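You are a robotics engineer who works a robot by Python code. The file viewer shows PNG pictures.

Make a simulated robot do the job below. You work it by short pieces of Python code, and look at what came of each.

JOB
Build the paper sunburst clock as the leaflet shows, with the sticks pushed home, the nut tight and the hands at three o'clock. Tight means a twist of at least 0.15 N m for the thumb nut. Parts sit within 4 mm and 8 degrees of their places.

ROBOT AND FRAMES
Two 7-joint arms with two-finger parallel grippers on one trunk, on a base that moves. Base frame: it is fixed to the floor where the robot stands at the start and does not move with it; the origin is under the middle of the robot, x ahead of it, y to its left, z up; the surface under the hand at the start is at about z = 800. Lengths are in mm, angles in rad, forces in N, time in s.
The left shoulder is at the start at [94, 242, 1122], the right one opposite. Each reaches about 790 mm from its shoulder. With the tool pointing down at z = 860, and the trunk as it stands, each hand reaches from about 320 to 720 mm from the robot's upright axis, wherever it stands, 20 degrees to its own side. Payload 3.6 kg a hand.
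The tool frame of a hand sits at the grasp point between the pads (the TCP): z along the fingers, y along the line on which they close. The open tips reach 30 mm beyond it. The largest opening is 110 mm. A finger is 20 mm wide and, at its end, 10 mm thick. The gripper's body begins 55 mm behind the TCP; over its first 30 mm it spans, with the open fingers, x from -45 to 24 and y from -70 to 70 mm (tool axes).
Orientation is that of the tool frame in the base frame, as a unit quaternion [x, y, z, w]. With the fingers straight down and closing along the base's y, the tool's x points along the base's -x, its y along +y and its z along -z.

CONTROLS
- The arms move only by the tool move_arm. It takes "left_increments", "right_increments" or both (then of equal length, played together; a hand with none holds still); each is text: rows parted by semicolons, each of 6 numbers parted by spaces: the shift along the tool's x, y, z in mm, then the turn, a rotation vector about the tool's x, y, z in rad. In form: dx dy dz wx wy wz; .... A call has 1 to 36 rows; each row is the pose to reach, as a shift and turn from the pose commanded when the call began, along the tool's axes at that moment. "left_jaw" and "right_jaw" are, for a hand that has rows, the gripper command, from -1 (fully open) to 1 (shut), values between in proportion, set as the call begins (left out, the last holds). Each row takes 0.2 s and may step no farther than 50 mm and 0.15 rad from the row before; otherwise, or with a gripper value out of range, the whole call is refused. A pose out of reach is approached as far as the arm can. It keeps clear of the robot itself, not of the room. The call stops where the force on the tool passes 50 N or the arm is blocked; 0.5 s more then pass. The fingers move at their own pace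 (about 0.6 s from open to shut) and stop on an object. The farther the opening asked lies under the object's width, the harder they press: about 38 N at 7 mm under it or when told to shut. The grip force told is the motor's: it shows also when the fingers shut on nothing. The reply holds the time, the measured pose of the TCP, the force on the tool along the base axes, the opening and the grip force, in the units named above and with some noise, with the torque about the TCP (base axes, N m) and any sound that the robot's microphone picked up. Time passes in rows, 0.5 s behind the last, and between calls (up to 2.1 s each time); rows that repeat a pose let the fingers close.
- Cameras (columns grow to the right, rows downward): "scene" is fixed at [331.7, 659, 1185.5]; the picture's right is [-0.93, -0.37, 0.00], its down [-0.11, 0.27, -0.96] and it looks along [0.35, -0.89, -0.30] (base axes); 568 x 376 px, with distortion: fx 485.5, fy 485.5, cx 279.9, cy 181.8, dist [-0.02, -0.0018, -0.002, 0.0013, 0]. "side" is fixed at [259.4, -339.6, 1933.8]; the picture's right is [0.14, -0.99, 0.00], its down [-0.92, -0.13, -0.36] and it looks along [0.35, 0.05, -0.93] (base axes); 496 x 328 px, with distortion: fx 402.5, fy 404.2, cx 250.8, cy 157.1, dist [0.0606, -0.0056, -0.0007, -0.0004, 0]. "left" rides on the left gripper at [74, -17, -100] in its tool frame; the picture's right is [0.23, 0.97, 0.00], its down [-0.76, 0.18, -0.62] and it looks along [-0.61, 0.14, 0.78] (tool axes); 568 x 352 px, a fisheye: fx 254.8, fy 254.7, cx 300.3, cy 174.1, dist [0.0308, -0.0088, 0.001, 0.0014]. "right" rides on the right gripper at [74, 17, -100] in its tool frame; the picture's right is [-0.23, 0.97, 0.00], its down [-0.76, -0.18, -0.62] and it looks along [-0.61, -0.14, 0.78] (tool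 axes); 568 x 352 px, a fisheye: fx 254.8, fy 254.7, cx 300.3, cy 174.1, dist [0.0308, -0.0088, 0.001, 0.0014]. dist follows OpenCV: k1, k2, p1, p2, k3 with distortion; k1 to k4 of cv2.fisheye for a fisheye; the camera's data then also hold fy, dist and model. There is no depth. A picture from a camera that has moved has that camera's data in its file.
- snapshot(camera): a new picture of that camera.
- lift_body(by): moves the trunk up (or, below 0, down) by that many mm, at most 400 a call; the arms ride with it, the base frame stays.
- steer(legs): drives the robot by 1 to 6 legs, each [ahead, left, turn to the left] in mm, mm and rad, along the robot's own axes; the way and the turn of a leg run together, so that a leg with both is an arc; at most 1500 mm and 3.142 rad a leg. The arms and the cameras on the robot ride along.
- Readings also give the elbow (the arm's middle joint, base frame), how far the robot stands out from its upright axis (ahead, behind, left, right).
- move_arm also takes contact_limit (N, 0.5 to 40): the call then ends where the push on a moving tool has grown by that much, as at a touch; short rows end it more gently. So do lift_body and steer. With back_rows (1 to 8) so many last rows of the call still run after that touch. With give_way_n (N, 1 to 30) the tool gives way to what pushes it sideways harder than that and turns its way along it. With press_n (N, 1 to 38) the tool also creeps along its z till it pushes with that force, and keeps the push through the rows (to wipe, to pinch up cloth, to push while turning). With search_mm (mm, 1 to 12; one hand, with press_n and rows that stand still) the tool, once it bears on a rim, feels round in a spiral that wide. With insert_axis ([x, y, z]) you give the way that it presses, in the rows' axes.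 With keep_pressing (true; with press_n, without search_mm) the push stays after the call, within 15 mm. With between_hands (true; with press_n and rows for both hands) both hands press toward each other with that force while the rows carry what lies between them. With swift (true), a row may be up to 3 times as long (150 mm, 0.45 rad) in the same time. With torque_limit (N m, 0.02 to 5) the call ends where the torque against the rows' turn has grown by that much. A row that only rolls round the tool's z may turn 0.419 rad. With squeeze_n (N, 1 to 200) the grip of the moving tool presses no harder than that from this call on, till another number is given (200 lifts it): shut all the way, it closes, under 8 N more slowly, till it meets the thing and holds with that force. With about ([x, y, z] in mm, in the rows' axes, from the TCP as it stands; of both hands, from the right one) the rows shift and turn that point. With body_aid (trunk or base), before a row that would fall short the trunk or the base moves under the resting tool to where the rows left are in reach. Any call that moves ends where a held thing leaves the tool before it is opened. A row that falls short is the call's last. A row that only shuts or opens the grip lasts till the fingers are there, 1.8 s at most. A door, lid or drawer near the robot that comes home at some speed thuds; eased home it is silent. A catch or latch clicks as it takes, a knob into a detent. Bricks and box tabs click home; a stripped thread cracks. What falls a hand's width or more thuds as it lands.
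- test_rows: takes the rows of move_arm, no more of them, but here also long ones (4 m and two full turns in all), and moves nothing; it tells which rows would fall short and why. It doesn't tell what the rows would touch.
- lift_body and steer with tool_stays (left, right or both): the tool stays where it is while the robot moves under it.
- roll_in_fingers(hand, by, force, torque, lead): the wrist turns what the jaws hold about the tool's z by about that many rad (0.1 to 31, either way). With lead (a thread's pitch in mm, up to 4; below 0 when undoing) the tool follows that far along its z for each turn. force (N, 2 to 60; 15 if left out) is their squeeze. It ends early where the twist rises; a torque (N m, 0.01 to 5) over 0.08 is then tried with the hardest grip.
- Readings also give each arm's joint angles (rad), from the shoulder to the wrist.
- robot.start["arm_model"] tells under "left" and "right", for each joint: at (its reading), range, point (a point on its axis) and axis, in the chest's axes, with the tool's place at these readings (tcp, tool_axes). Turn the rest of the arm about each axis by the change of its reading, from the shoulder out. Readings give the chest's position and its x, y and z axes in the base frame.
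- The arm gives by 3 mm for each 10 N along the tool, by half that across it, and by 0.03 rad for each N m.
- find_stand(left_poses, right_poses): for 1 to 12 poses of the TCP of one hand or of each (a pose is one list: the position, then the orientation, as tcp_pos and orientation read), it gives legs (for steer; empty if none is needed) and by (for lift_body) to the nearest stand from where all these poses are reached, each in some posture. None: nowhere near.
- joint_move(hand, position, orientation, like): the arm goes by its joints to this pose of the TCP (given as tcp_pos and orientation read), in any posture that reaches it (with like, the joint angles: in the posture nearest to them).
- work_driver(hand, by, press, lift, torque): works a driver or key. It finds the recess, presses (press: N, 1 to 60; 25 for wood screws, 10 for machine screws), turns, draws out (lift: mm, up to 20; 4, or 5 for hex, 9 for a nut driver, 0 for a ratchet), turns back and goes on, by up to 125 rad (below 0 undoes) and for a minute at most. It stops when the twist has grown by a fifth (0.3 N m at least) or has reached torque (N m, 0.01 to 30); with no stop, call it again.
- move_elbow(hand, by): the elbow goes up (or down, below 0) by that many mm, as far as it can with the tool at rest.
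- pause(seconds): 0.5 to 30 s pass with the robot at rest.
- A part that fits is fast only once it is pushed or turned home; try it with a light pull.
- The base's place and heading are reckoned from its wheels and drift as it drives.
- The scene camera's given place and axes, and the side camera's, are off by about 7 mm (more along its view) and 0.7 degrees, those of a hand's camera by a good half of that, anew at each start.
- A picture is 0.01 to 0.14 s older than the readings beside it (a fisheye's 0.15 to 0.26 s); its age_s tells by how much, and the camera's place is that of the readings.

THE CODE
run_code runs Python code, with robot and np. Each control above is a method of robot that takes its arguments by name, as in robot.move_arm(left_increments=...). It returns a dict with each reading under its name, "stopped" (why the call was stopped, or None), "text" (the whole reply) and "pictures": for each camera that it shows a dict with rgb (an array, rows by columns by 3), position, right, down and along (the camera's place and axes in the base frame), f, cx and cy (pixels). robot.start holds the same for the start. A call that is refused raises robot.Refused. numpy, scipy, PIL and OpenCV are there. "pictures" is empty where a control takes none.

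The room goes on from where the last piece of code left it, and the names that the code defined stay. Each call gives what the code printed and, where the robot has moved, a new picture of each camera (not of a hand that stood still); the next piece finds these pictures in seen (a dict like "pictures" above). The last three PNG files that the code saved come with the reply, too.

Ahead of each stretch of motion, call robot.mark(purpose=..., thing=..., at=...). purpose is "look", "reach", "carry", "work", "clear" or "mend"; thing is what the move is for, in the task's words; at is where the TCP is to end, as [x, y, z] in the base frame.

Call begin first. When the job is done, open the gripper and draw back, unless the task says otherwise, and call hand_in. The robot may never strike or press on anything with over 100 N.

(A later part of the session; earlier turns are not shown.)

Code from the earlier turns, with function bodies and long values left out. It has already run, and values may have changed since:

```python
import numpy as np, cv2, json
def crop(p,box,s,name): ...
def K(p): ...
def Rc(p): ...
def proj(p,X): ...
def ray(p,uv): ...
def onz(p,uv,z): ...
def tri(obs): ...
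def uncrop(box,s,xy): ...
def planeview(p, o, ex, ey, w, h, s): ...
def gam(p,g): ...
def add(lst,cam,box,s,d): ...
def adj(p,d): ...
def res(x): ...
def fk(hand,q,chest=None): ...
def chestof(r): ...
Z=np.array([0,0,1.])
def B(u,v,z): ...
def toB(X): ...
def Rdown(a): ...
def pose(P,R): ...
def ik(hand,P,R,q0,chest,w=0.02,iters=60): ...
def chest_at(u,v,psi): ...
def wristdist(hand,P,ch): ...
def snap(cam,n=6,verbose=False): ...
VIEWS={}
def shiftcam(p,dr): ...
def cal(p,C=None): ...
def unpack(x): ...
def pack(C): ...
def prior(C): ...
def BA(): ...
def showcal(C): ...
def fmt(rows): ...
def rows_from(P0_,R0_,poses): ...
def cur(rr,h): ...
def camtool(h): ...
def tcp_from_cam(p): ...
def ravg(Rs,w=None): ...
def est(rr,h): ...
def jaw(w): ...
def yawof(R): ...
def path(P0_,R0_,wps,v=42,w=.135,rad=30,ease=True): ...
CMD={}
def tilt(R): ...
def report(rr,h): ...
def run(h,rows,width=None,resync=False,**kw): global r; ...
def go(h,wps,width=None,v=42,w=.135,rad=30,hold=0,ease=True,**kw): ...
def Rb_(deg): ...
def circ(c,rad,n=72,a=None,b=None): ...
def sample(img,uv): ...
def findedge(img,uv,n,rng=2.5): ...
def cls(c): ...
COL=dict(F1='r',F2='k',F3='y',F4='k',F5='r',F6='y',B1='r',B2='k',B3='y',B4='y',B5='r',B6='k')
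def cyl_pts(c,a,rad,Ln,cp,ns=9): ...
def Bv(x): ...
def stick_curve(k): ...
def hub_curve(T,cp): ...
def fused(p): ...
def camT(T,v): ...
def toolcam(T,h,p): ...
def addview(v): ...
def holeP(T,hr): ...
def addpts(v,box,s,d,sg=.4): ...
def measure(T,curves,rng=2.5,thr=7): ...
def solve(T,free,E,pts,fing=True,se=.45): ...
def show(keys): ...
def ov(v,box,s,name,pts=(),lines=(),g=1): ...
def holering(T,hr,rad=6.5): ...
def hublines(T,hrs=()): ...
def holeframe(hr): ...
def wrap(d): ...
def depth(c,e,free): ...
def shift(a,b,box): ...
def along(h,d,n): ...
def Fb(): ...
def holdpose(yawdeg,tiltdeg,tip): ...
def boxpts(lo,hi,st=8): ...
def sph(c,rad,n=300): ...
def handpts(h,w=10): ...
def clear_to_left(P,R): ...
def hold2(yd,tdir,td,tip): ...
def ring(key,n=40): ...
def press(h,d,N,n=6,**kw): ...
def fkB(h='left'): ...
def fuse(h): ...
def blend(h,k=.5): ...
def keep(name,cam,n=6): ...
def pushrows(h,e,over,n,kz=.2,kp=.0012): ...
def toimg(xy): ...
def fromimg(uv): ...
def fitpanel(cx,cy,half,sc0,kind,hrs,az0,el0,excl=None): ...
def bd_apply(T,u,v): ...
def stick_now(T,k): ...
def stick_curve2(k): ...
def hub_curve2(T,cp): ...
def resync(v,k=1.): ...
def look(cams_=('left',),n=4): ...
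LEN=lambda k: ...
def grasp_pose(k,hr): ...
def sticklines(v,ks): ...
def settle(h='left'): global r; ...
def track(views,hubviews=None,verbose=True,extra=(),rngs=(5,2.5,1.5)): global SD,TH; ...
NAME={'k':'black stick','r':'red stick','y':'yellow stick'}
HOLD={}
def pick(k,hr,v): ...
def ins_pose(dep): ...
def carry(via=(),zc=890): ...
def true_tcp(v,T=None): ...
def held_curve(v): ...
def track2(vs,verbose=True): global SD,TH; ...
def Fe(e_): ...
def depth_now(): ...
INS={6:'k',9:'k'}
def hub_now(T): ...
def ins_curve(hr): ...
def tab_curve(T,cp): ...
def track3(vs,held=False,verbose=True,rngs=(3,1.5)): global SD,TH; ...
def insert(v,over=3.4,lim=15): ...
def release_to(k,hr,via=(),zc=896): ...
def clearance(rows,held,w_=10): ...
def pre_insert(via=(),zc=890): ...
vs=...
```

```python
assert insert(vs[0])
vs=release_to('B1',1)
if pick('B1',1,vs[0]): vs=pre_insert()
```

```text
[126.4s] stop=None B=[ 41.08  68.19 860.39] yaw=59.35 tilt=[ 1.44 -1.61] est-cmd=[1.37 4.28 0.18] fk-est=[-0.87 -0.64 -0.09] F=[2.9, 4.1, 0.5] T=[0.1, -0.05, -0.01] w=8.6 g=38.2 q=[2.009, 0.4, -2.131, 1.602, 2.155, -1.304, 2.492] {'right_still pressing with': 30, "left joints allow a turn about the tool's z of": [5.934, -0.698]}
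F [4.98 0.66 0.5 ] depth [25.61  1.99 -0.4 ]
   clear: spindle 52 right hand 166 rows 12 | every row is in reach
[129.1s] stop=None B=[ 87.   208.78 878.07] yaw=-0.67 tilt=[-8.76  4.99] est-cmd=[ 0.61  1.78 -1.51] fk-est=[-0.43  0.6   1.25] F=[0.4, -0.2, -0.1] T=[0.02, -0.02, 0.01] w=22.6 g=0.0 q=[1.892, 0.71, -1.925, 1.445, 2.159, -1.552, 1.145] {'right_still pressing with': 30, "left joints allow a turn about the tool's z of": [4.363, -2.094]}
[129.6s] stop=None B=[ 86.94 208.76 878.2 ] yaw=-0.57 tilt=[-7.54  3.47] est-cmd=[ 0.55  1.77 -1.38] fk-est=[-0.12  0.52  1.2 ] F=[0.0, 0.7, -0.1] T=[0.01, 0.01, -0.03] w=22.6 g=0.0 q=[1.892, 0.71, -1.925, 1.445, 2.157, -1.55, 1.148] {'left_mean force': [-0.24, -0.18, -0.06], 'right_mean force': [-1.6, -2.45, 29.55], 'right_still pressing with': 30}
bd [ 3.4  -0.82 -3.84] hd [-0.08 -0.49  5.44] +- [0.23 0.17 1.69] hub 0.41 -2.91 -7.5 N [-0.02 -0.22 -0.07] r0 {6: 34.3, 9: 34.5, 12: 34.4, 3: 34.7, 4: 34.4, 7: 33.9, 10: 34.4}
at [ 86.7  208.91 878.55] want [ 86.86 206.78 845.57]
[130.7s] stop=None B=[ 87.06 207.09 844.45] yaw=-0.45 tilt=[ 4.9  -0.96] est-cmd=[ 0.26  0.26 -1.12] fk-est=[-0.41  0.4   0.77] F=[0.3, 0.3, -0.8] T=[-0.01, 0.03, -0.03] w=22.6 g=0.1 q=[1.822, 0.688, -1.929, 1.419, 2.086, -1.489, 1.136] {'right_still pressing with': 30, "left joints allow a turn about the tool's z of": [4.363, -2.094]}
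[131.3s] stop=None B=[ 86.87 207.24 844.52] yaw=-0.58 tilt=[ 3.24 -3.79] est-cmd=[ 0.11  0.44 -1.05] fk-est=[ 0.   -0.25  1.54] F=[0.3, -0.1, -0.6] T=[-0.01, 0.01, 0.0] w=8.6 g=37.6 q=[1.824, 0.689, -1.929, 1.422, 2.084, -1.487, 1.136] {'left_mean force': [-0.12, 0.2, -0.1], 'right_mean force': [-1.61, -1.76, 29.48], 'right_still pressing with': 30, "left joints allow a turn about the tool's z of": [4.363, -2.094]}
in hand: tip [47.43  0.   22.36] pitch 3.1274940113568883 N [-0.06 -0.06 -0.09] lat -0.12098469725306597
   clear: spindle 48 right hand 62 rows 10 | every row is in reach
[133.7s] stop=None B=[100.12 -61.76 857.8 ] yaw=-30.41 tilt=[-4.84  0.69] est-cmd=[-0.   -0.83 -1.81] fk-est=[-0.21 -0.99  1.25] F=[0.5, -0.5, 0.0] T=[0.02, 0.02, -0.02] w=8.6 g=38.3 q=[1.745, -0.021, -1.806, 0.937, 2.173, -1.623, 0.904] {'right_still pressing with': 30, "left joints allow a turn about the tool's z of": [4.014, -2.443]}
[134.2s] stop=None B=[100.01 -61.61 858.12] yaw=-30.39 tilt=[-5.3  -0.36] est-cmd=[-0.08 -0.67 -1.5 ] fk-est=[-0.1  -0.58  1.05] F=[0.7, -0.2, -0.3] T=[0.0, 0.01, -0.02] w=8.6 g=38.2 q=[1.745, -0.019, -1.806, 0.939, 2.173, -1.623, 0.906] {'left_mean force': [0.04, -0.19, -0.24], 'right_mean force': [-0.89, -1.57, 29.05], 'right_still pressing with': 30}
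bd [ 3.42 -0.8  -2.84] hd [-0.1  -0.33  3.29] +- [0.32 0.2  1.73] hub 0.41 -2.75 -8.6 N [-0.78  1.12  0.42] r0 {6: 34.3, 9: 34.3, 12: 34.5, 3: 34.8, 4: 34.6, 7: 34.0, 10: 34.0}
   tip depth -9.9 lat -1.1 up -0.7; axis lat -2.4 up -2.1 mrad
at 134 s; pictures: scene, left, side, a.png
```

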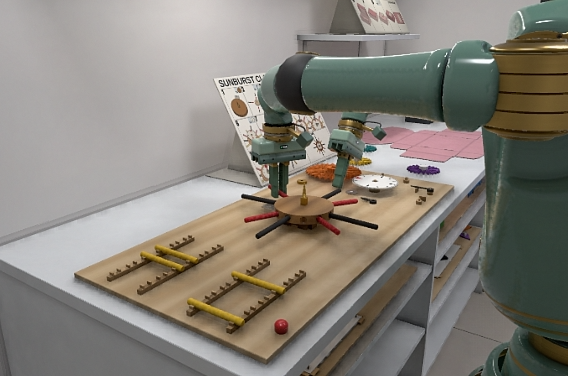

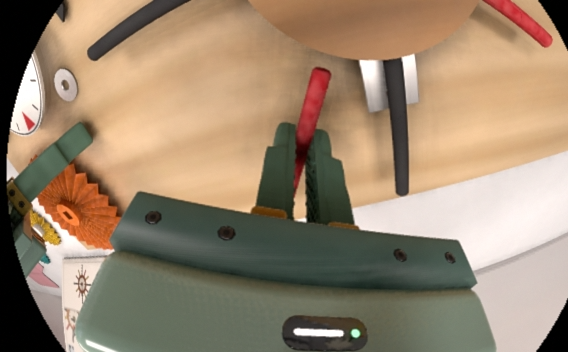

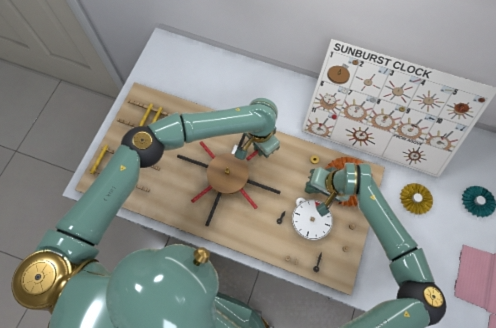

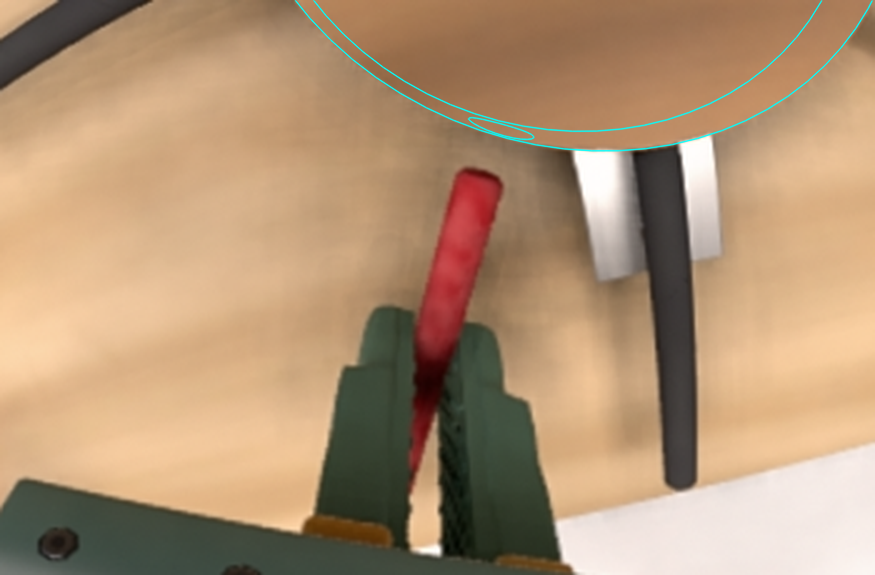

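```python
assert insert(vs[0])
vs=release_to('B3',2)
if pick('B3',2,vs[0]): vs=pre_insert(via=[(B(78,10,892),Rb_(-42))])
```

```text
[136.5s] stop=None B=[ 69.73 -42.6  861.23] yaw=-30.65 tilt=[-6.32 -5.16] est-cmd=[ 2.03 -0.74  2.03] fk-est=[-1.84  0.67  1.58] F=[8.8, -8.9, 0.5] T=[-0.17, -0.17, 0.0] w=8.6 g=38.0 q=[1.799, 0.12, -1.854, 1.239, 2.138, -1.555, 1.026] {'right_still pressing with': 30, "left joints allow a turn about the tool's z of": [4.189, -2.443]}
F [12.5  -0.57  0.5 ] depth [27.89  0.7   1.9 ]
   clear: spindle 46 right hand 78 rows 12 | every row is in reach
[140.5s] stop=None B=[ 86.03 272.35 880.88] yaw=-0.55 tilt=[3.59 2.47] est-cmd=[-0.43  1.28  1.31] fk-est=[-0.09  0.34  1.4 ] F=[-0.1, -0.1, -0.6] T=[0.0, 0.02, 0.02] w=22.3 g=0.1 q=[1.878, 0.819, -1.906, 1.401, 2.155, -1.59, 1.021] {'right_still pressing with': 30, "left joints allow a turn about the tool's z of": [4.189, -2.269]}
[141.0s] stop=None B=[ 86.   272.11 881.19] yaw=-0.58 tilt=[5.2  1.62] est-cmd=[-0.51  1.06  1.62] fk-est=[0.12 0.21 2.04] F=[0.2, -0.2, -0.7] T=[0.0, 0.0, -0.02] w=22.3 g=0.0 q=[1.88, 0.819, -1.906, 1.403, 2.154, -1.59, 1.023] {'left_mean force': [-0.12, 0.18, -0.05], 'right_mean force': [-1.39, -2.09, 29.08], 'right_still pressing with': 30}
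bd [ 3.64 -0.61 -2.97] hd [-0.09 -0.17  7.5 ] +- [0.29 0.18 1.69] hub 0.65 -2.39 -4.6 N [0.02 0.3  0.11] r0 {6: 34.3, 9: 34.3, 12: 34.5, 3: 34.5, 4: 34.2, 7: 33.8, 10: 34.2, 1: 34.3}
at [ 86.28 272.32 881.95] want [ 86.98 271.37 845.57]
[142.1s] stop=None B=[ 87.89 272.8  844.49] yaw=-0.55 tilt=[6.12 2.21] est-cmd=[ 1.19  1.2  -1.08] fk-est=[-1.52 -0.18  1.62] F=[-0.3, 0.6, -0.7] T=[0.0, -0.01, 0.01] w=22.3 g=0.2 q=[1.798, 0.801, -1.901, 1.368, 2.089, -1.513, 0.986] {'right_still pressing with': 30, "left joints allow a turn about the tool's z of": [4.189, -2.269]}
[142.7s] stop=None B=[ 88.04 271.91 844.82] yaw=-0.10 tilt=[ 4.44 -0.54] est-cmd=[ 1.15  0.3  -0.75] fk-est=[-1.02  0.44  1.3 ] F=[-0.5, -0.9, -0.3] T=[-0.03, -0.02, 0.01] w=8.9 g=38.0 q=[1.798, 0.801, -1.901, 1.368, 2.087, -1.51, 0.993] {'left_mean force': [-0.21, -0.14, -0.14], 'right_mean force': [-1.25, -1.83, 29.01], 'right_still pressing with': 30, "left joints allow a turn about the tool's z of": [4.189, -2.269]}
in hand: tip [47.85  0.   23.09] pitch -0.3430293445901885 N [-0.09  0.12 -0.38] lat -0.07078103363420268
   clear: spindle 31 right hand 28 rows 12 | every row is in reach
[145.6s] stop=None B=[  55.36 -101.56  860.69] yaw=-60.62 tilt=[-4.14 -0.04] est-cmd=[-2.23  0.94  0.52] fk-est=[-0.8  -0.35  0.48] F=[0.2, -0.3, 0.2] T=[0.03, 0.0, -0.03] w=8.9 g=37.7 q=[1.742, -0.044, -1.773, 1.103, 2.122, -1.642, 0.579] {'right_still pressing with': 30, "left joints allow a turn about the tool's z of": [3.665, -2.793]}
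[146.1s] stop=None B=[  55.28 -101.6   860.73] yaw=-60.61 tilt=[-3.97 -0.08] est-cmd=[-2.31  0.91  0.56] fk-est=[-0.7  -0.41  0.44] F=[0.5, -0.7, -0.8] T=[-0.02, 0.04, -0.02] w=8.9 g=38.2 q=[1.742, -0.044, -1.773, 1.103, 2.122, -1.642, 0.581] {'left_mean force': [-0.03, 0.09, 0.12], 'right_mean force': [-1.4, -1.7, 29.26], 'right_still pressing with': 30}
bd [ 3.63 -0.68 -2.05] hd [0.1  0.09 6.08] +- [0.33 0.2  1.66] hub 0.82 -2.21 -5.1 N [0.63 0.72 0.82] r0 {6: 34.5, 9: 33.6, 12: 34.0, 3: 34.5, 4: 34.1, 7: 33.9, 10: 34.2, 1: 33.5}
   tip depth -6.7 lat -1.0 up 0.4; axis lat 2.9 up -5.7 mrad
at 146 s; pictures: scene, left, side, a.png
```

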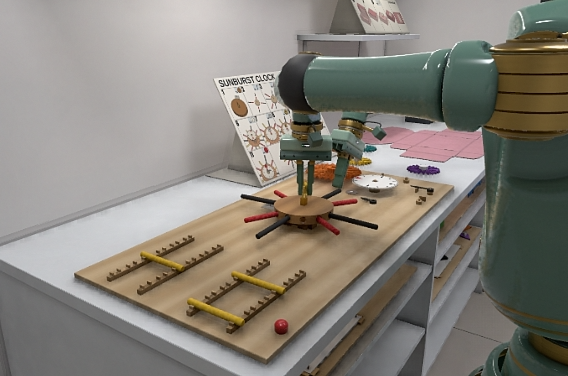

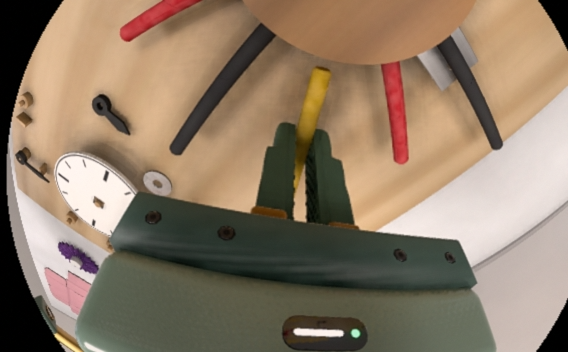

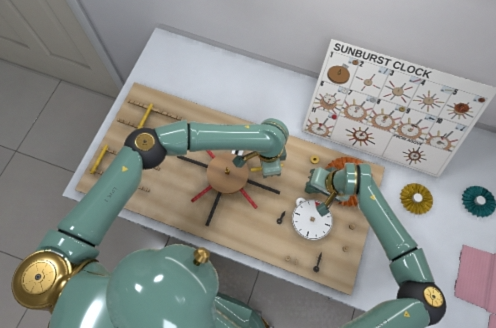

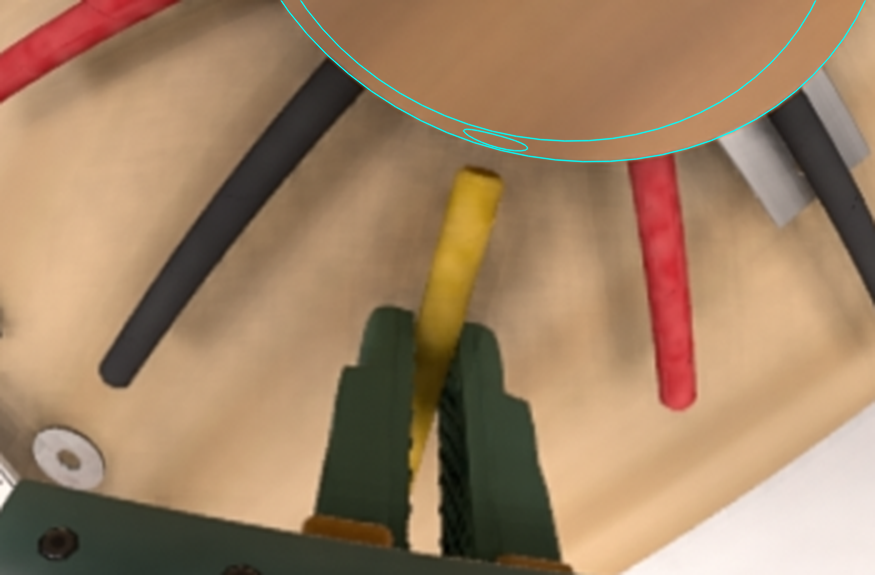

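```python
assert insert(vs[0])
vs=release_to('B4',11,via=[(B(66,0,898),Rb_(-48))])
if pick('B4',11,vs[0]): vs=pre_insert()
```

```text
[148.4s] stop=None B=[ 40.73 -71.28 860.16] yaw=-60.54 tilt=[ 0.68 -0.67] est-cmd=[ 0.81 -1.13  0.4 ] fk-est=[-0.87 -0.01  2.39] F=[0.0, -3.4, 0.0] T=[-0.1, -0.04, 0.06] w=8.9 g=38.6 q=[1.765, 0.08, -1.787, 1.299, 2.1, -1.623, 0.644] {'right_still pressing with': 30, "left joints allow a turn about the tool's z of": [3.84, -2.793]}
F [ 3.24 -1.02  0.  ] depth [28.16  0.42  0.78]
   clear: spindle 32 right hand 60 rows 14 | every row is in reach
[151.9s] stop=None B=[ 89.81 304.21 880.8 ] yaw=-0.78 tilt=[5.3  4.07] est-cmd=[2.54 0.38 1.23] fk-est=[-0.84  0.   -0.2 ] F=[-0.2, 0.6, 0.3] T=[-0.06, -0.03, 0.01] w=22.4 g=0.0 q=[1.885, 0.853, -1.92, 1.347, 2.173, -1.592, 0.925] {'right_still pressing with': 30, "left joints allow a turn about the tool's z of": [4.014, -2.269]}
[152.4s] stop=None B=[ 89.79 304.26 880.59] yaw=-0.87 tilt=[5.72 4.18] est-cmd=[2.53 0.43 1.02] fk-est=[-0.52 -0.17  0.46] F=[-0.7, 0.0, 0.1] T=[-0.01, 0.03, 0.01] w=22.4 g=0.1 q=[1.885, 0.853, -1.918, 1.347, 2.173, -1.593, 0.925] {'left_mean force': [-0.15, -0.19, -0.03], 'right_mean force': [-1.31, -2.44, 29.57], 'right_still pressing with': 30}
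bd [ 3.61 -0.58 -2.44] hd [-0.11 -0.3   3.94] +- [0.31 0.19 1.64] hub 0.59 -2.5 -7.6 N [-0.07 -0.01  0.07] r0 {6: 34.5, 9: 34.6, 12: 34.5, 3: 35.0, 4: 34.5, 7: 33.9, 10: 34.1, 1: 34.5, 2: 34.9}
at [ 89.67 304.06 880.67] want [ 87.5  303.36 845.57]
[153.7s] stop=None B=[ 87.07 303.91 845.21] yaw=-0.80 tilt=[-2.73  2.31] est-cmd=[-0.31  0.63 -0.36] fk-est=[-0.68 -0.15  0.7 ] F=[-0.1, 0.2, 0.3] T=[-0.03, 0.01, 0.04] w=22.4 g=0.1 q=[1.808, 0.852, -1.911, 1.339, 2.107, -1.504, 0.892] {'right_still pressing with': 30, "left joints allow a turn about the tool's z of": [4.014, -2.269]}
[154.2s] stop=None B=[ 86.9  303.96 843.41] yaw=-0.91 tilt=[-4.47 -0.52] est-cmd=[-0.46  0.71 -2.16] fk-est=[-1.41  0.18  1.31] F=[-0.6, -0.3, 0.7] T=[0.0, 0.02, -0.02] w=8.3 g=37.8 q=[1.806, 0.855, -1.911, 1.344, 2.103, -1.501, 0.894] {'left_mean force': [0.22, 0.14, -0.16], 'right_mean force': [-0.92, -1.97, 29.8], 'right_still pressing with': 30, "left joints allow a turn about the tool's z of": [4.014, -2.269]}
in hand: tip [46.75  0.   21.28] pitch 1.0804070834987516 N [-0.05  0.05 -0.03] lat 0.2859839962750443
   clear: spindle 57 right hand 179 rows 9 | every row is in reach
[156.4s] stop=None B=[ 97.99  54.12 859.6 ] yaw=29.64 tilt=[ 4.09 -3.27] est-cmd=[-1.5  -0.    1.17] fk-est=[-0.79 -0.43  0.55] F=[-0.7, -0.3, 0.8] T=[0.0, 0.0, 0.0] w=8.3 g=38.0 q=[1.869, 0.291, -1.99, 1.253, 2.206, -1.463, 1.845] {'right_still pressing with': 30, "left joints allow a turn about the tool's z of": [5.061, -1.396]}
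[156.9s] stop=None B=[ 98.29  54.13 859.4 ] yaw=29.63 tilt=[ 4.2  -3.13] est-cmd=[-1.2  -0.05  0.97] fk-est=[-0.83 -0.66  0.94] F=[-0.2, -0.8, 0.0] T=[0.02, 0.02, 0.02] w=8.3 g=38.1 q=[1.868, 0.291, -1.988, 1.251, 2.206, -1.464, 1.843] {'left_mean force': [-0.1, 0.0, -0.37], 'right_mean force': [-1.21, -1.78, 29.35], 'right_still pressing with': 30}
bd [ 3.47 -0.66 -2.71] hd [-0.03 -0.14  3.83] +- [0.34 0.22 1.55] hub 0.53 -2.41 -8.0 N [-1.59  0.43  0.31] r0 {6: 34.4, 9: 33.9, 12: 35.4, 3: 35.1, 4: 34.6, 7: 33.8, 10: 33.8, 1: 34.0, 2: 35.0}
   tip depth -6.8 lat -0.5 up 1.2; axis lat -1.1 up -2.5 mrad
at 157 s; pictures: scene, left, side, a.png
```

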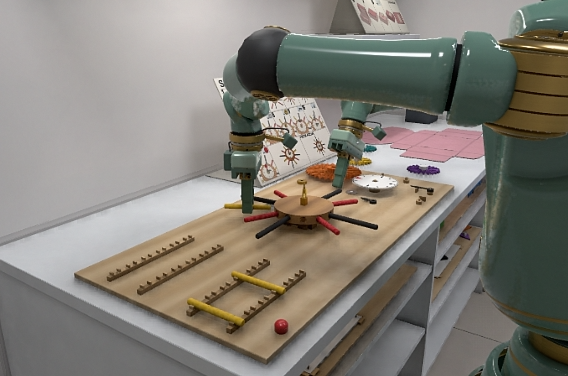

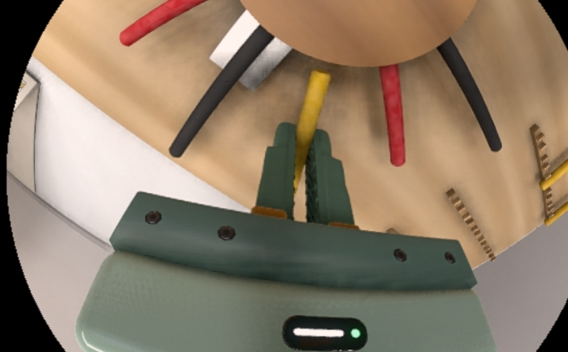

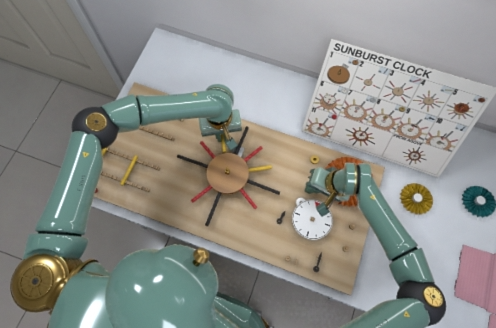

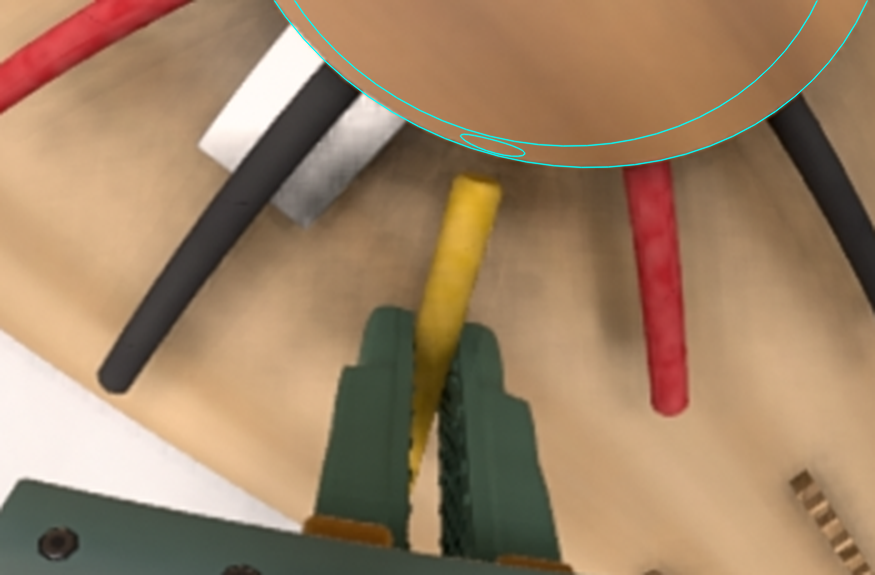

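```python
assert insert(vs[0],over=3.8)
def release_to(k,hr,via=(),zc=896,w_=20):
    e_prev=holeframe(HOLD['hr'])[1]; INS[HOLD['hr']]=COL[HOLD['k']]
    P,R=CMD['left']; Pm,_=fuse('left')
    G,Rg=grasp_pose(k,hr); back=P+e_prev*((Pm-P)@e_prev+.5)
    pre=rows_from(P,R,[((P+back)/2,R),(back,R)])
    up=back.copy(); up[2]=zc
    rows=path(back,R,[(up,R)]+list(via)+[(G+Z*50,Rg),(G+Z*34,Rg)],rad=24)
    rows=pre+[np.r_[x[:3]+pre[-1][:3],x[3:]] for x in rows]
    assert clearance(rows,False,23)
    robot.mark(purpose='reach',thing=NAME[COL[k]],at=list(G))
    run('left',rows,width=w_); settle()
    vs=look(('left','scene','side')); track3(vs,rngs=(4,2.5,1.5)); print('at',toB(true_tcp(vs[0])[0]),'want',toB(grasp_pose(k,hr)[0]))
    return vs
vs=release_to('F3',5)
if pick('F3',5,vs[0]): vs=pre_insert()
```

```text
[159.2s] stop=None B=[ 70.32  38.23 857.91] yaw=29.68 tilt=[ 2.32 -4.43] est-cmd=[ 3.37  2.04 -0.07] fk-est=[-0.86 -1.52  1.09] F=[6.1, 2.4, 0.9] T=[0.04, -0.08, 0.03] w=8.3 g=38.4 q=[1.92, 0.3, -2.033, 1.408, 2.18, -1.401, 1.955] {'right_still pressing with': 30, "left joints allow a turn about the tool's z of": [5.236, -1.396]}
F [6.54 0.47 0.9 ] depth [26.31  0.43 -0.34]
   clear: spindle 50 right hand 160 rows 12 | every row is in reach
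[162.1s] stop=None B=[-81.89 272.17 878.25] yaw=-0.04 tilt=[-0.41  2.7 ] est-cmd=[ 0.57 -0.49 -1.33] fk-est=[-0.65 -0.26  0.35] F=[0.0, 0.7, -0.4] T=[0.01, 0.03, -0.01] w=19.7 g=0.1 q=[2.063, 1.25, -2.086, 2.173, 1.972, -1.574, 1.374] {'right_still pressing with': 30, "left joints allow a turn about the tool's z of": [4.363, -1.745]}
[162.6s] stop=None B=[-81.84 272.13 878.3 ] yaw=-0.02 tilt=[-0.2  2.7] est-cmd=[ 0.62 -0.53 -1.28] fk-est=[-0.63 -0.57  0.35] F=[0.3, 0.5, 0.1] T=[0.04, 0.0, 0.0] w=19.7 g=0.1 q=[2.063, 1.248, -2.086, 2.173, 1.972, -1.574, 1.375] {'left_mean force': [0.09, 0.07, -0.42], 'right_mean force': [-1.3, -2.09, 29.16], 'right_still pressing with': 30}
bd [ 3.17 -0.72 -3.79] hd [ 0.16 -0.69  4.53] +- [0.33 0.21 1.58] hub 0.42 -3.02 -8.3 N [ 0.19 -0.34 -0.51] r0 {6: 34.3, 9: 34.5, 12: 33.2, 3: 34.7, 4: 34.3, 7: 34.2, 10: 33.8, 1: 33.7, 2: 33.9, 11: 33.8}
at [-82.42 271.94 878.74] want [-82.55 272.55 845.57]
[163.6s] stop=None B=[-82.8  273.51 846.2 ] yaw=-0.38 tilt=[-1.57 -0.59] est-cmd=[-0.04  0.99  0.63] fk-est=[ 0.78 -0.59 -0.36] F=[-0.9, 0.6, -0.1] T=[0.0, 0.02, 0.01] w=19.7 g=0.0 q=[1.981, 1.222, -2.122, 2.14, 1.854, -1.461, 1.335] {'right_still pressing with': 30, "left joints allow a turn about the tool's z of": [4.363, -1.745]}
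[164.1s] stop=None B=[-83.08 273.54 846.67] yaw=-0.38 tilt=[-2.27 -2.49] est-cmd=[-0.3   1.08  1.1 ] fk-est=[ 1.25 -0.26 -0.3 ] F=[0.5, 0.3, 0.7] T=[0.0, 0.0, 0.0] w=8.5 g=38.1 q=[1.983, 1.225, -2.122, 2.142, 1.852, -1.461, 1.335] {'left_mean force': [0.0, 0.14, -0.08], 'right_mean force': [-1.44, -1.8, 30.93], 'right_still pressing with': 30, "left joints allow a turn about the tool's z of": [4.363, -1.745]}
in hand: tip [-47.82   0.    22.87] pitch 2.2986868418673905 N [-0.16 -0.8   0.85] lat 0.02848033051132072
   clear: spindle 49 right hand 113 rows 11 | every row is in reach
[166.7s] stop=None B=[-99.59 -57.61 857.73] yaw=29.42 tilt=[ 1.1  -2.37] est-cmd=[-0.09  0.93 -2.14] fk-est=[-0.61 -0.5   0.97] F=[0.3, -0.5, 0.1] T=[0.01, -0.02, 0.0] w=8.5 g=37.6 q=[2.002, 0.126, -2.033, 1.918, 2.005, -1.29, 2.597] {'right_still pressing with': 30, "left joints allow a turn about the tool's z of": [6.283, -1.222]}
[167.2s] stop=None B=[-99.47 -57.54 858.03] yaw=29.34 tilt=[ 0.68 -2.63] est-cmd=[ 0.05  0.97 -1.84] fk-est=[-0.91 -0.54  0.72] F=[0.6, 0.8, -0.3] T=[0.0, 0.02, 0.02] w=8.5 g=38.2 q=[2.002, 0.126, -2.033, 1.918, 2.005, -1.29, 2.595] {'left_mean force': [0.35, -0.1, -0.17], 'right_mean force': [-0.83, -1.41, 29.32], 'right_still pressing with': 30}
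bd [ 3.32 -0.54 -3.46] hd [-0.24 -0.34  3.08] +- [0.39 0.27 1.8 ] hub 0.17 -2.49 -9.5 N [-0.89 -0.11 -0.58] r0 {6: 34.4, 9: 35.0, 12: 34.8, 3: 35.1, 4: 33.6, 7: 33.8, 10: 34.2, 1: 34.7, 2: 34.5, 11: 34.5}
   tip depth -6.4 lat 0.0 up -1.0; axis lat 2.1 up 2.0 mrad
at 167 s; pictures: scene, left, side, a.png
```

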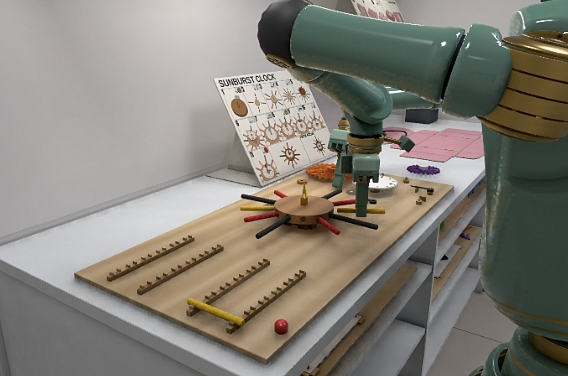

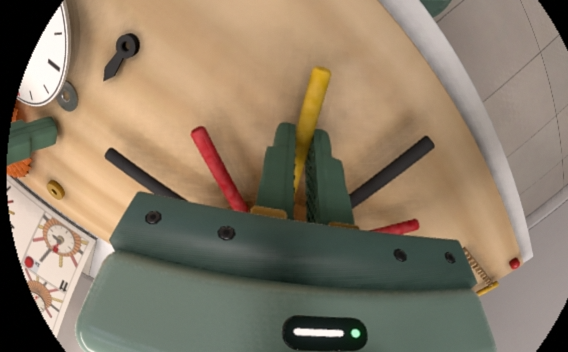

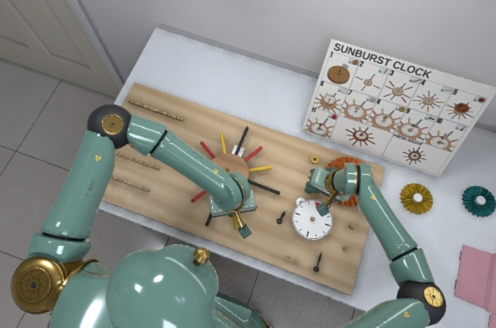

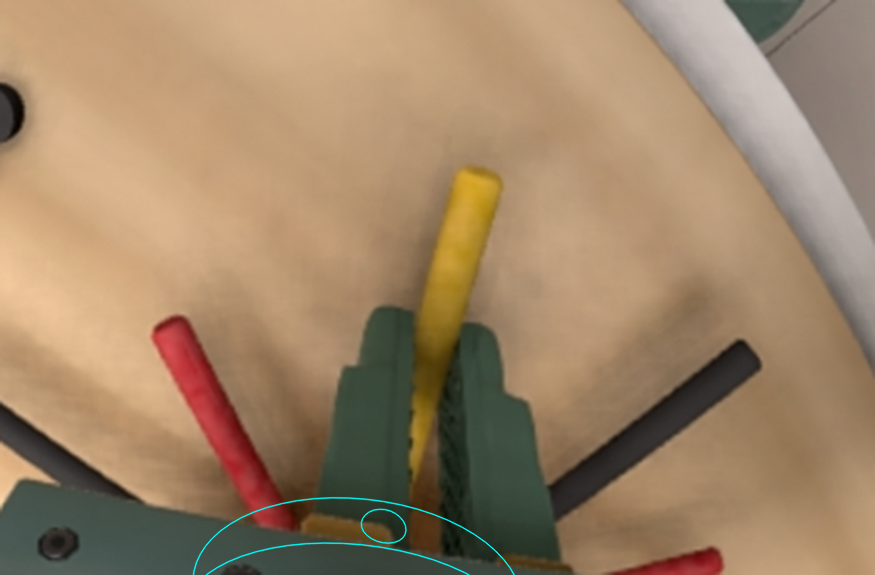

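```python
assert insert(vs[0],over=3.6)
vs=release_to('F6',8)
if pick('F6',8,vs[0]): vs=pre_insert()
crop(VIEWS[HOLD['v']],(300,0,480,130),6,'b.png')
```

```text
[169.4s] stop=None B=[-69.78 -40.32 860.51] yaw=29.75 tilt=[-3.86  3.98] est-cmd=[-1.63  1.03  1.07] fk-est=[-0.47 -0.46 -0.07] F=[-2.5, -0.2, 0.1] T=[0.02, 0.04, 0.01] w=8.5 g=37.9 q=[1.99, 0.192, -2.033, 1.859, 2.035, -1.307, 2.482] {'right_still pressing with': 30, "left joints allow a turn about the tool's z of": [6.109, -1.047]}
F [ 2.45 -0.55  0.1 ] depth [27.99 -1.58  0.28]
Traceback (most recent call last):
  File "code61", line 2, in <module>
    assert insert(vs[0],over=3.6)
           ~~~~~~^^^^^^^^^^^^^^^^
AssertionError
at 169 s; pictures: scene, left, side
```

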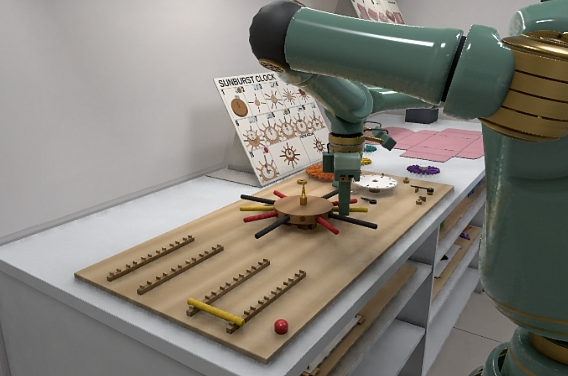

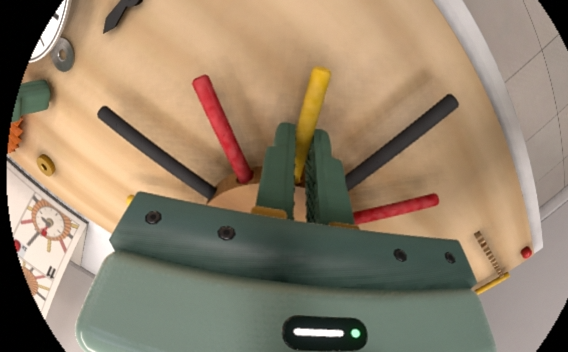

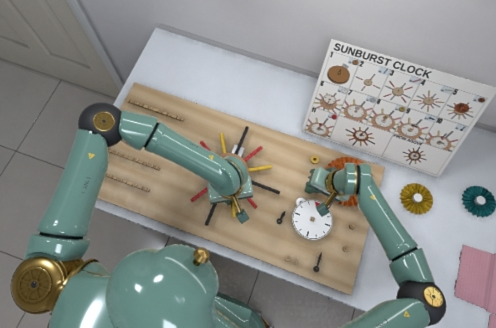

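```python
c,e,a=holeframe(5)
run('left',along('left',-e*2.0,2)); print(Fe(e),depth_now())
assert Fe(e)[0]>4.5
vs=release_to('F6',8)
if pick('F6',8,vs[0]): vs=pre_insert()
crop(VIEWS[HOLD['v']],(200,0,480,130),4,'b.png')
```

```text
[170.1s] stop=None B=[-70.12 -40.76 859.79] yaw=29.72 tilt=[-4.39  7.3 ] est-cmd=[-3.95  0.07  0.36] fk-est=[-0.77 -0.14  1.3 ] F=[-8.0, -2.8, 0.6] T=[-0.03, 0.09, -0.03] w=8.5 g=37.7 q=[1.988, 0.194, -2.032, 1.855, 2.039, -1.307, 2.475] {'right_still pressing with': 30, "left joints allow a turn about the tool's z of": [6.109, -1.047]}
[8.47 0.3  0.6 ] [27.34 -1.48 -0.14]
   clear: spindle 34 right hand 113 rows 15 | every row is in reach
[173.6s] stop=None B=[-84.38 371.46 879.87] yaw=-0.22 tilt=[-0.42  4.79] est-cmd=[-1.41  3.23  0.3 ] fk-est=[-0.96 -0.91  0.92] F=[0.2, 0.8, -0.1] T=[-0.01, 0.01, 0.02] w=19.3 g=0.0 q=[2.066, 1.466, -2.063, 2.019, 2.009, -1.649, 1.045] {'right_still pressing with': 30, "left joints allow a turn about the tool's z of": [4.014, -1.92]}
[174.1s] stop=None B=[-84.19 371.17 879.99] yaw=-0.22 tilt=[0.74 3.46] est-cmd=[-1.29  2.9   0.42] fk-est=[-0.74 -1.1   0.91] F=[-0.9, -0.9, 0.9] T=[-0.01, 0.0, -0.02] w=19.3 g=0.2 q=[2.066, 1.464, -2.063, 2.019, 2.009, -1.649, 1.047] {'left_mean force': [0.07, 0.04, -0.46], 'right_mean force': [-1.12, -2.07, 28.66], 'right_still pressing with': 30}
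bd [ 3.47 -0.42 -3.16] hd [ 0.7  -0.11  2.84] +- [0.37 0.26 1.62] hub 1.26 -2.14 -9.4 N [-0.41 -0.51 -0.16] r0 {6: 34.1, 9: 34.7, 12: 33.5, 3: 34.4, 4: 34.2, 7: 34.0, 10: 34.0, 1: 33.7, 2: 35.0, 11: 34.3, 5: 34.2}
at [-84.71 370.17 880.12] want [-82.28 368.7  845.57]
[175.0s] stop=None B=[-83.5  369.36 844.82] yaw=-0.20 tilt=[0.48 6.01] est-cmd=[-1.05  0.91 -0.75] fk-est=[ 0.85 -0.98  1.27] F=[-1.0, -0.3, -0.3] T=[0.02, 0.02, 0.01] w=19.3 g=0.1 q=[1.977, 1.428, -2.089, 1.986, 1.909, -1.511, 1.004] {'right_still pressing with': 30, "left joints allow a turn about the tool's z of": [4.014, -1.92]}
[175.6s] stop=None B=[-83.72 369.18 845.53] yaw=-0.24 tilt=[-0.87  3.53] est-cmd=[-1.3   0.78 -0.04] fk-est=[ 0.05 -0.64  0.53] F=[0.5, 1.4, 0.9] T=[0.03, -0.01, -0.03] w=8.1 g=37.9 q=[1.977, 1.431, -2.089, 1.99, 1.908, -1.513, 1.005] {'left_mean force': [0.2, 0.53, 0.06], 'right_mean force': [-1.4, -2.14, 29.22], 'right_still pressing with': 30, "left joints allow a turn about the tool's z of": [4.014, -1.92]}
in hand: tip [-48.46   0.    22.86] pitch -3.661219047923981 N [-0.09 -0.07  0.06] lat -0.07777478573284254
   clear: spindle 61 right hand 254 rows 11 | every row is in reach
[178.3s] stop=None B=[-56.27  97.17 860.29] yaw=-60.38 tilt=[6.16 0.83] est-cmd=[ 0.06 -1.21  0.14] fk-est=[-2.03 -0.53  0.25] F=[-0.2, 0.5, 1.0] T=[-0.02, 0.01, 0.02] w=8.1 g=38.2 q=[1.906, 0.665, -1.967, 2.054, 1.943, -1.485, 0.757] {'right_still pressing with': 30, "left joints allow a turn about the tool's z of": [4.363, -2.443]}
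[178.8s] stop=None B=[-56.16  97.11 860.52] yaw=-60.38 tilt=[6.33 0.84] est-cmd=[ 0.15 -1.29  0.38] fk-est=[-1.7  -0.63  0.71] F=[0.3, -0.5, -0.4] T=[0.0, 0.02, -0.01] w=8.1 g=38.0 q=[1.908, 0.665, -1.967, 2.054, 1.944, -1.485, 0.757] {'left_mean force': [0.21, -0.17, -0.31], 'right_mean force': [-1.04, -1.95, 29.04], 'right_still pressing with': 30}
bd [ 3.66 -0.05 -1.83] hd [ 0.54 -0.27  1.7 ] +- [0.46 0.46 1.94] hub 1.3 -1.94 -9.2 N [0.4  0.39 0.06] r0 {6: 34.6, 9: 35.1, 12: 34.2, 3: 34.6, 4: 34.4, 7: 34.3, 10: 34.0, 1: 34.1, 2: 34.8, 11: 34.2, 5: 34.4}
   tip depth -5.8 lat 1.1 up 0.8; axis lat -4.1 up -1.4 mrad
at 179 s; pictures: scene, left, side, a.png, b.png
```

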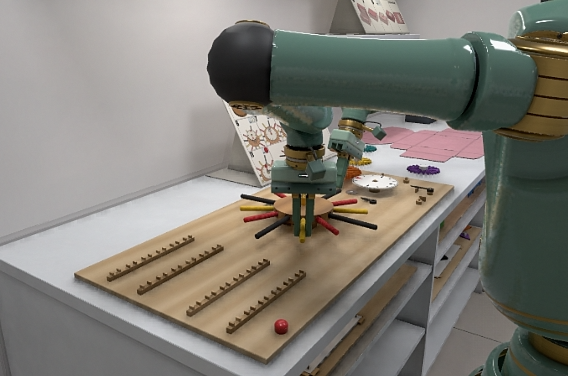

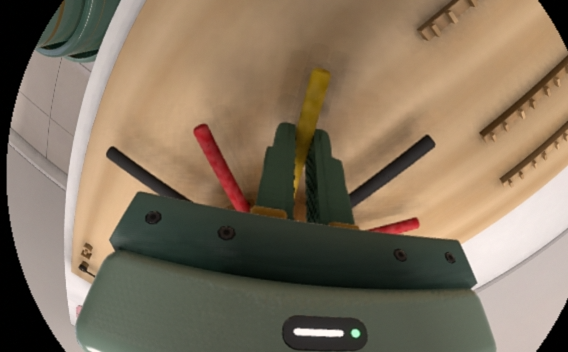

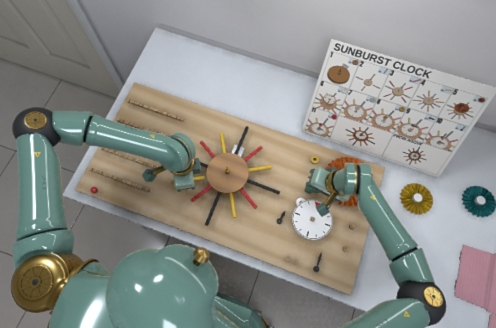

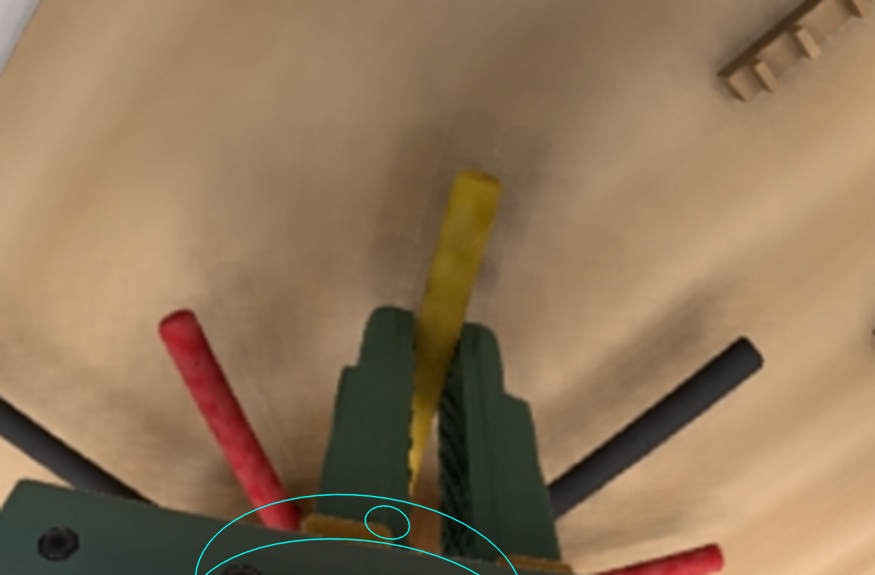

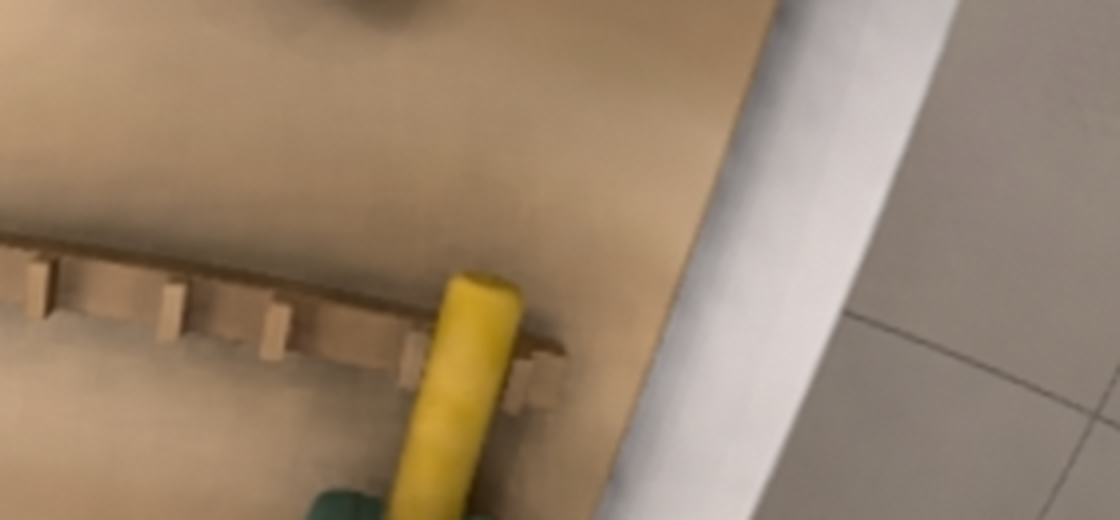

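```python
ok=insert(vs[0],over=4.2)
assert ok
e_prev=holeframe(8)[1]; INS[8]='y'
P,R=CMD['left']; Pm,_=fuse('left'); back=P+e_prev*((Pm-P)@e_prev+.5)
pre=rows_from(P,R,[((P+back)/2,R),(back,R)]); up=back.copy(); up[2]=900
WAIT=B(25,225,935)
rows=path(back,R,[(up,R),(WAIT,Rb_(-10))],rad=24); rows=pre+[np.r_[x[:3]+pre[-1][:3],x[3:]] for x in rows]
assert clearance(rows,False,23)
robot.mark(purpose='clear',thing='yellow stick',at=list(WAIT))
run('left',rows,width=30); settle()
vs=look(('left','scene','side','right'),8); track3(vs[:3])
crop(VIEWS[vs[0]],(0,20,200,230),5,'a.png')
crop(VIEWS[vs[3]],(40,0,340,160),4.5,'b.png')
```

```text
[181.2s] stop=None B=[-38.86  69.13 859.02] yaw=-60.78 tilt=[7.88 0.48] est-cmd=[-1.02  3.3  -0.62] fk-est=[-0.26 -0.03  0.34] F=[-4.5, 9.6, 2.8] T=[0.04, 0.02, 0.0] w=8.1 g=38.2 q=[1.888, 0.557, -1.944, 1.946, 1.976, -1.487, 0.745] {'right_still pressing with': 30, "left joints allow a turn about the tool's z of": [4.014, -2.618]}
F [10.5   1.45  2.8 ] depth [26.65  0.27 -1.2 ]
   clear: spindle 35 right hand 216 rows 11 | every row is in reach
[183.8s] stop=None B=[ 24.7  225.83 933.71] yaw=-10.29 tilt=[-5.73  5.04] est-cmd=[-0.12  0.88 -1.29] fk-est=[-1.69 -0.14  0.8 ] F=[-0.6, 0.6, -0.1] T=[0.02, 0.01, 0.02] w=29.5 g=0.0 q=[2.126, 0.883, -2.037, 1.768, 2.236, -1.604, 1.11] {'right_still pressing with': 30, "left joints allow a turn about the tool's z of": [4.712, -2.094]}
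[184.3s] stop=None B=[ 24.88 226.09 933.29] yaw=-10.48 tilt=[-3.22  4.17] est-cmd=[ 0.11  1.09 -1.71] fk-est=[-1.63 -0.27  0.4 ] F=[-0.4, -1.0, -0.9] T=[0.0, 0.01, 0.0] w=29.5 g=0.0 q=[2.124, 0.883, -2.037, 1.768, 2.232, -1.602, 1.107] {'left_mean force': [0.3, 0.55, 0.39], 'right_mean force': [-0.67, -1.47, 29.44], 'right_still pressing with': 30}
bd [ 3.68 -0.23 -1.83] hd [ 0.62 -0.99  1.66] +- [0.46 0.46 1.85] hub 1.4 -2.83 -9.2 N [-0.68  0.75  0.13] r0 {6: 34.3, 9: 34.7, 12: 34.1, 3: 34.5, 4: 34.5, 7: 33.9, 10: 34.0, 1: 34.0, 2: 33.3, 11: 34.2, 5: 34.0, 8: 34.9}
at 184 s; pictures: scene, left, side, a.png, b.png
```

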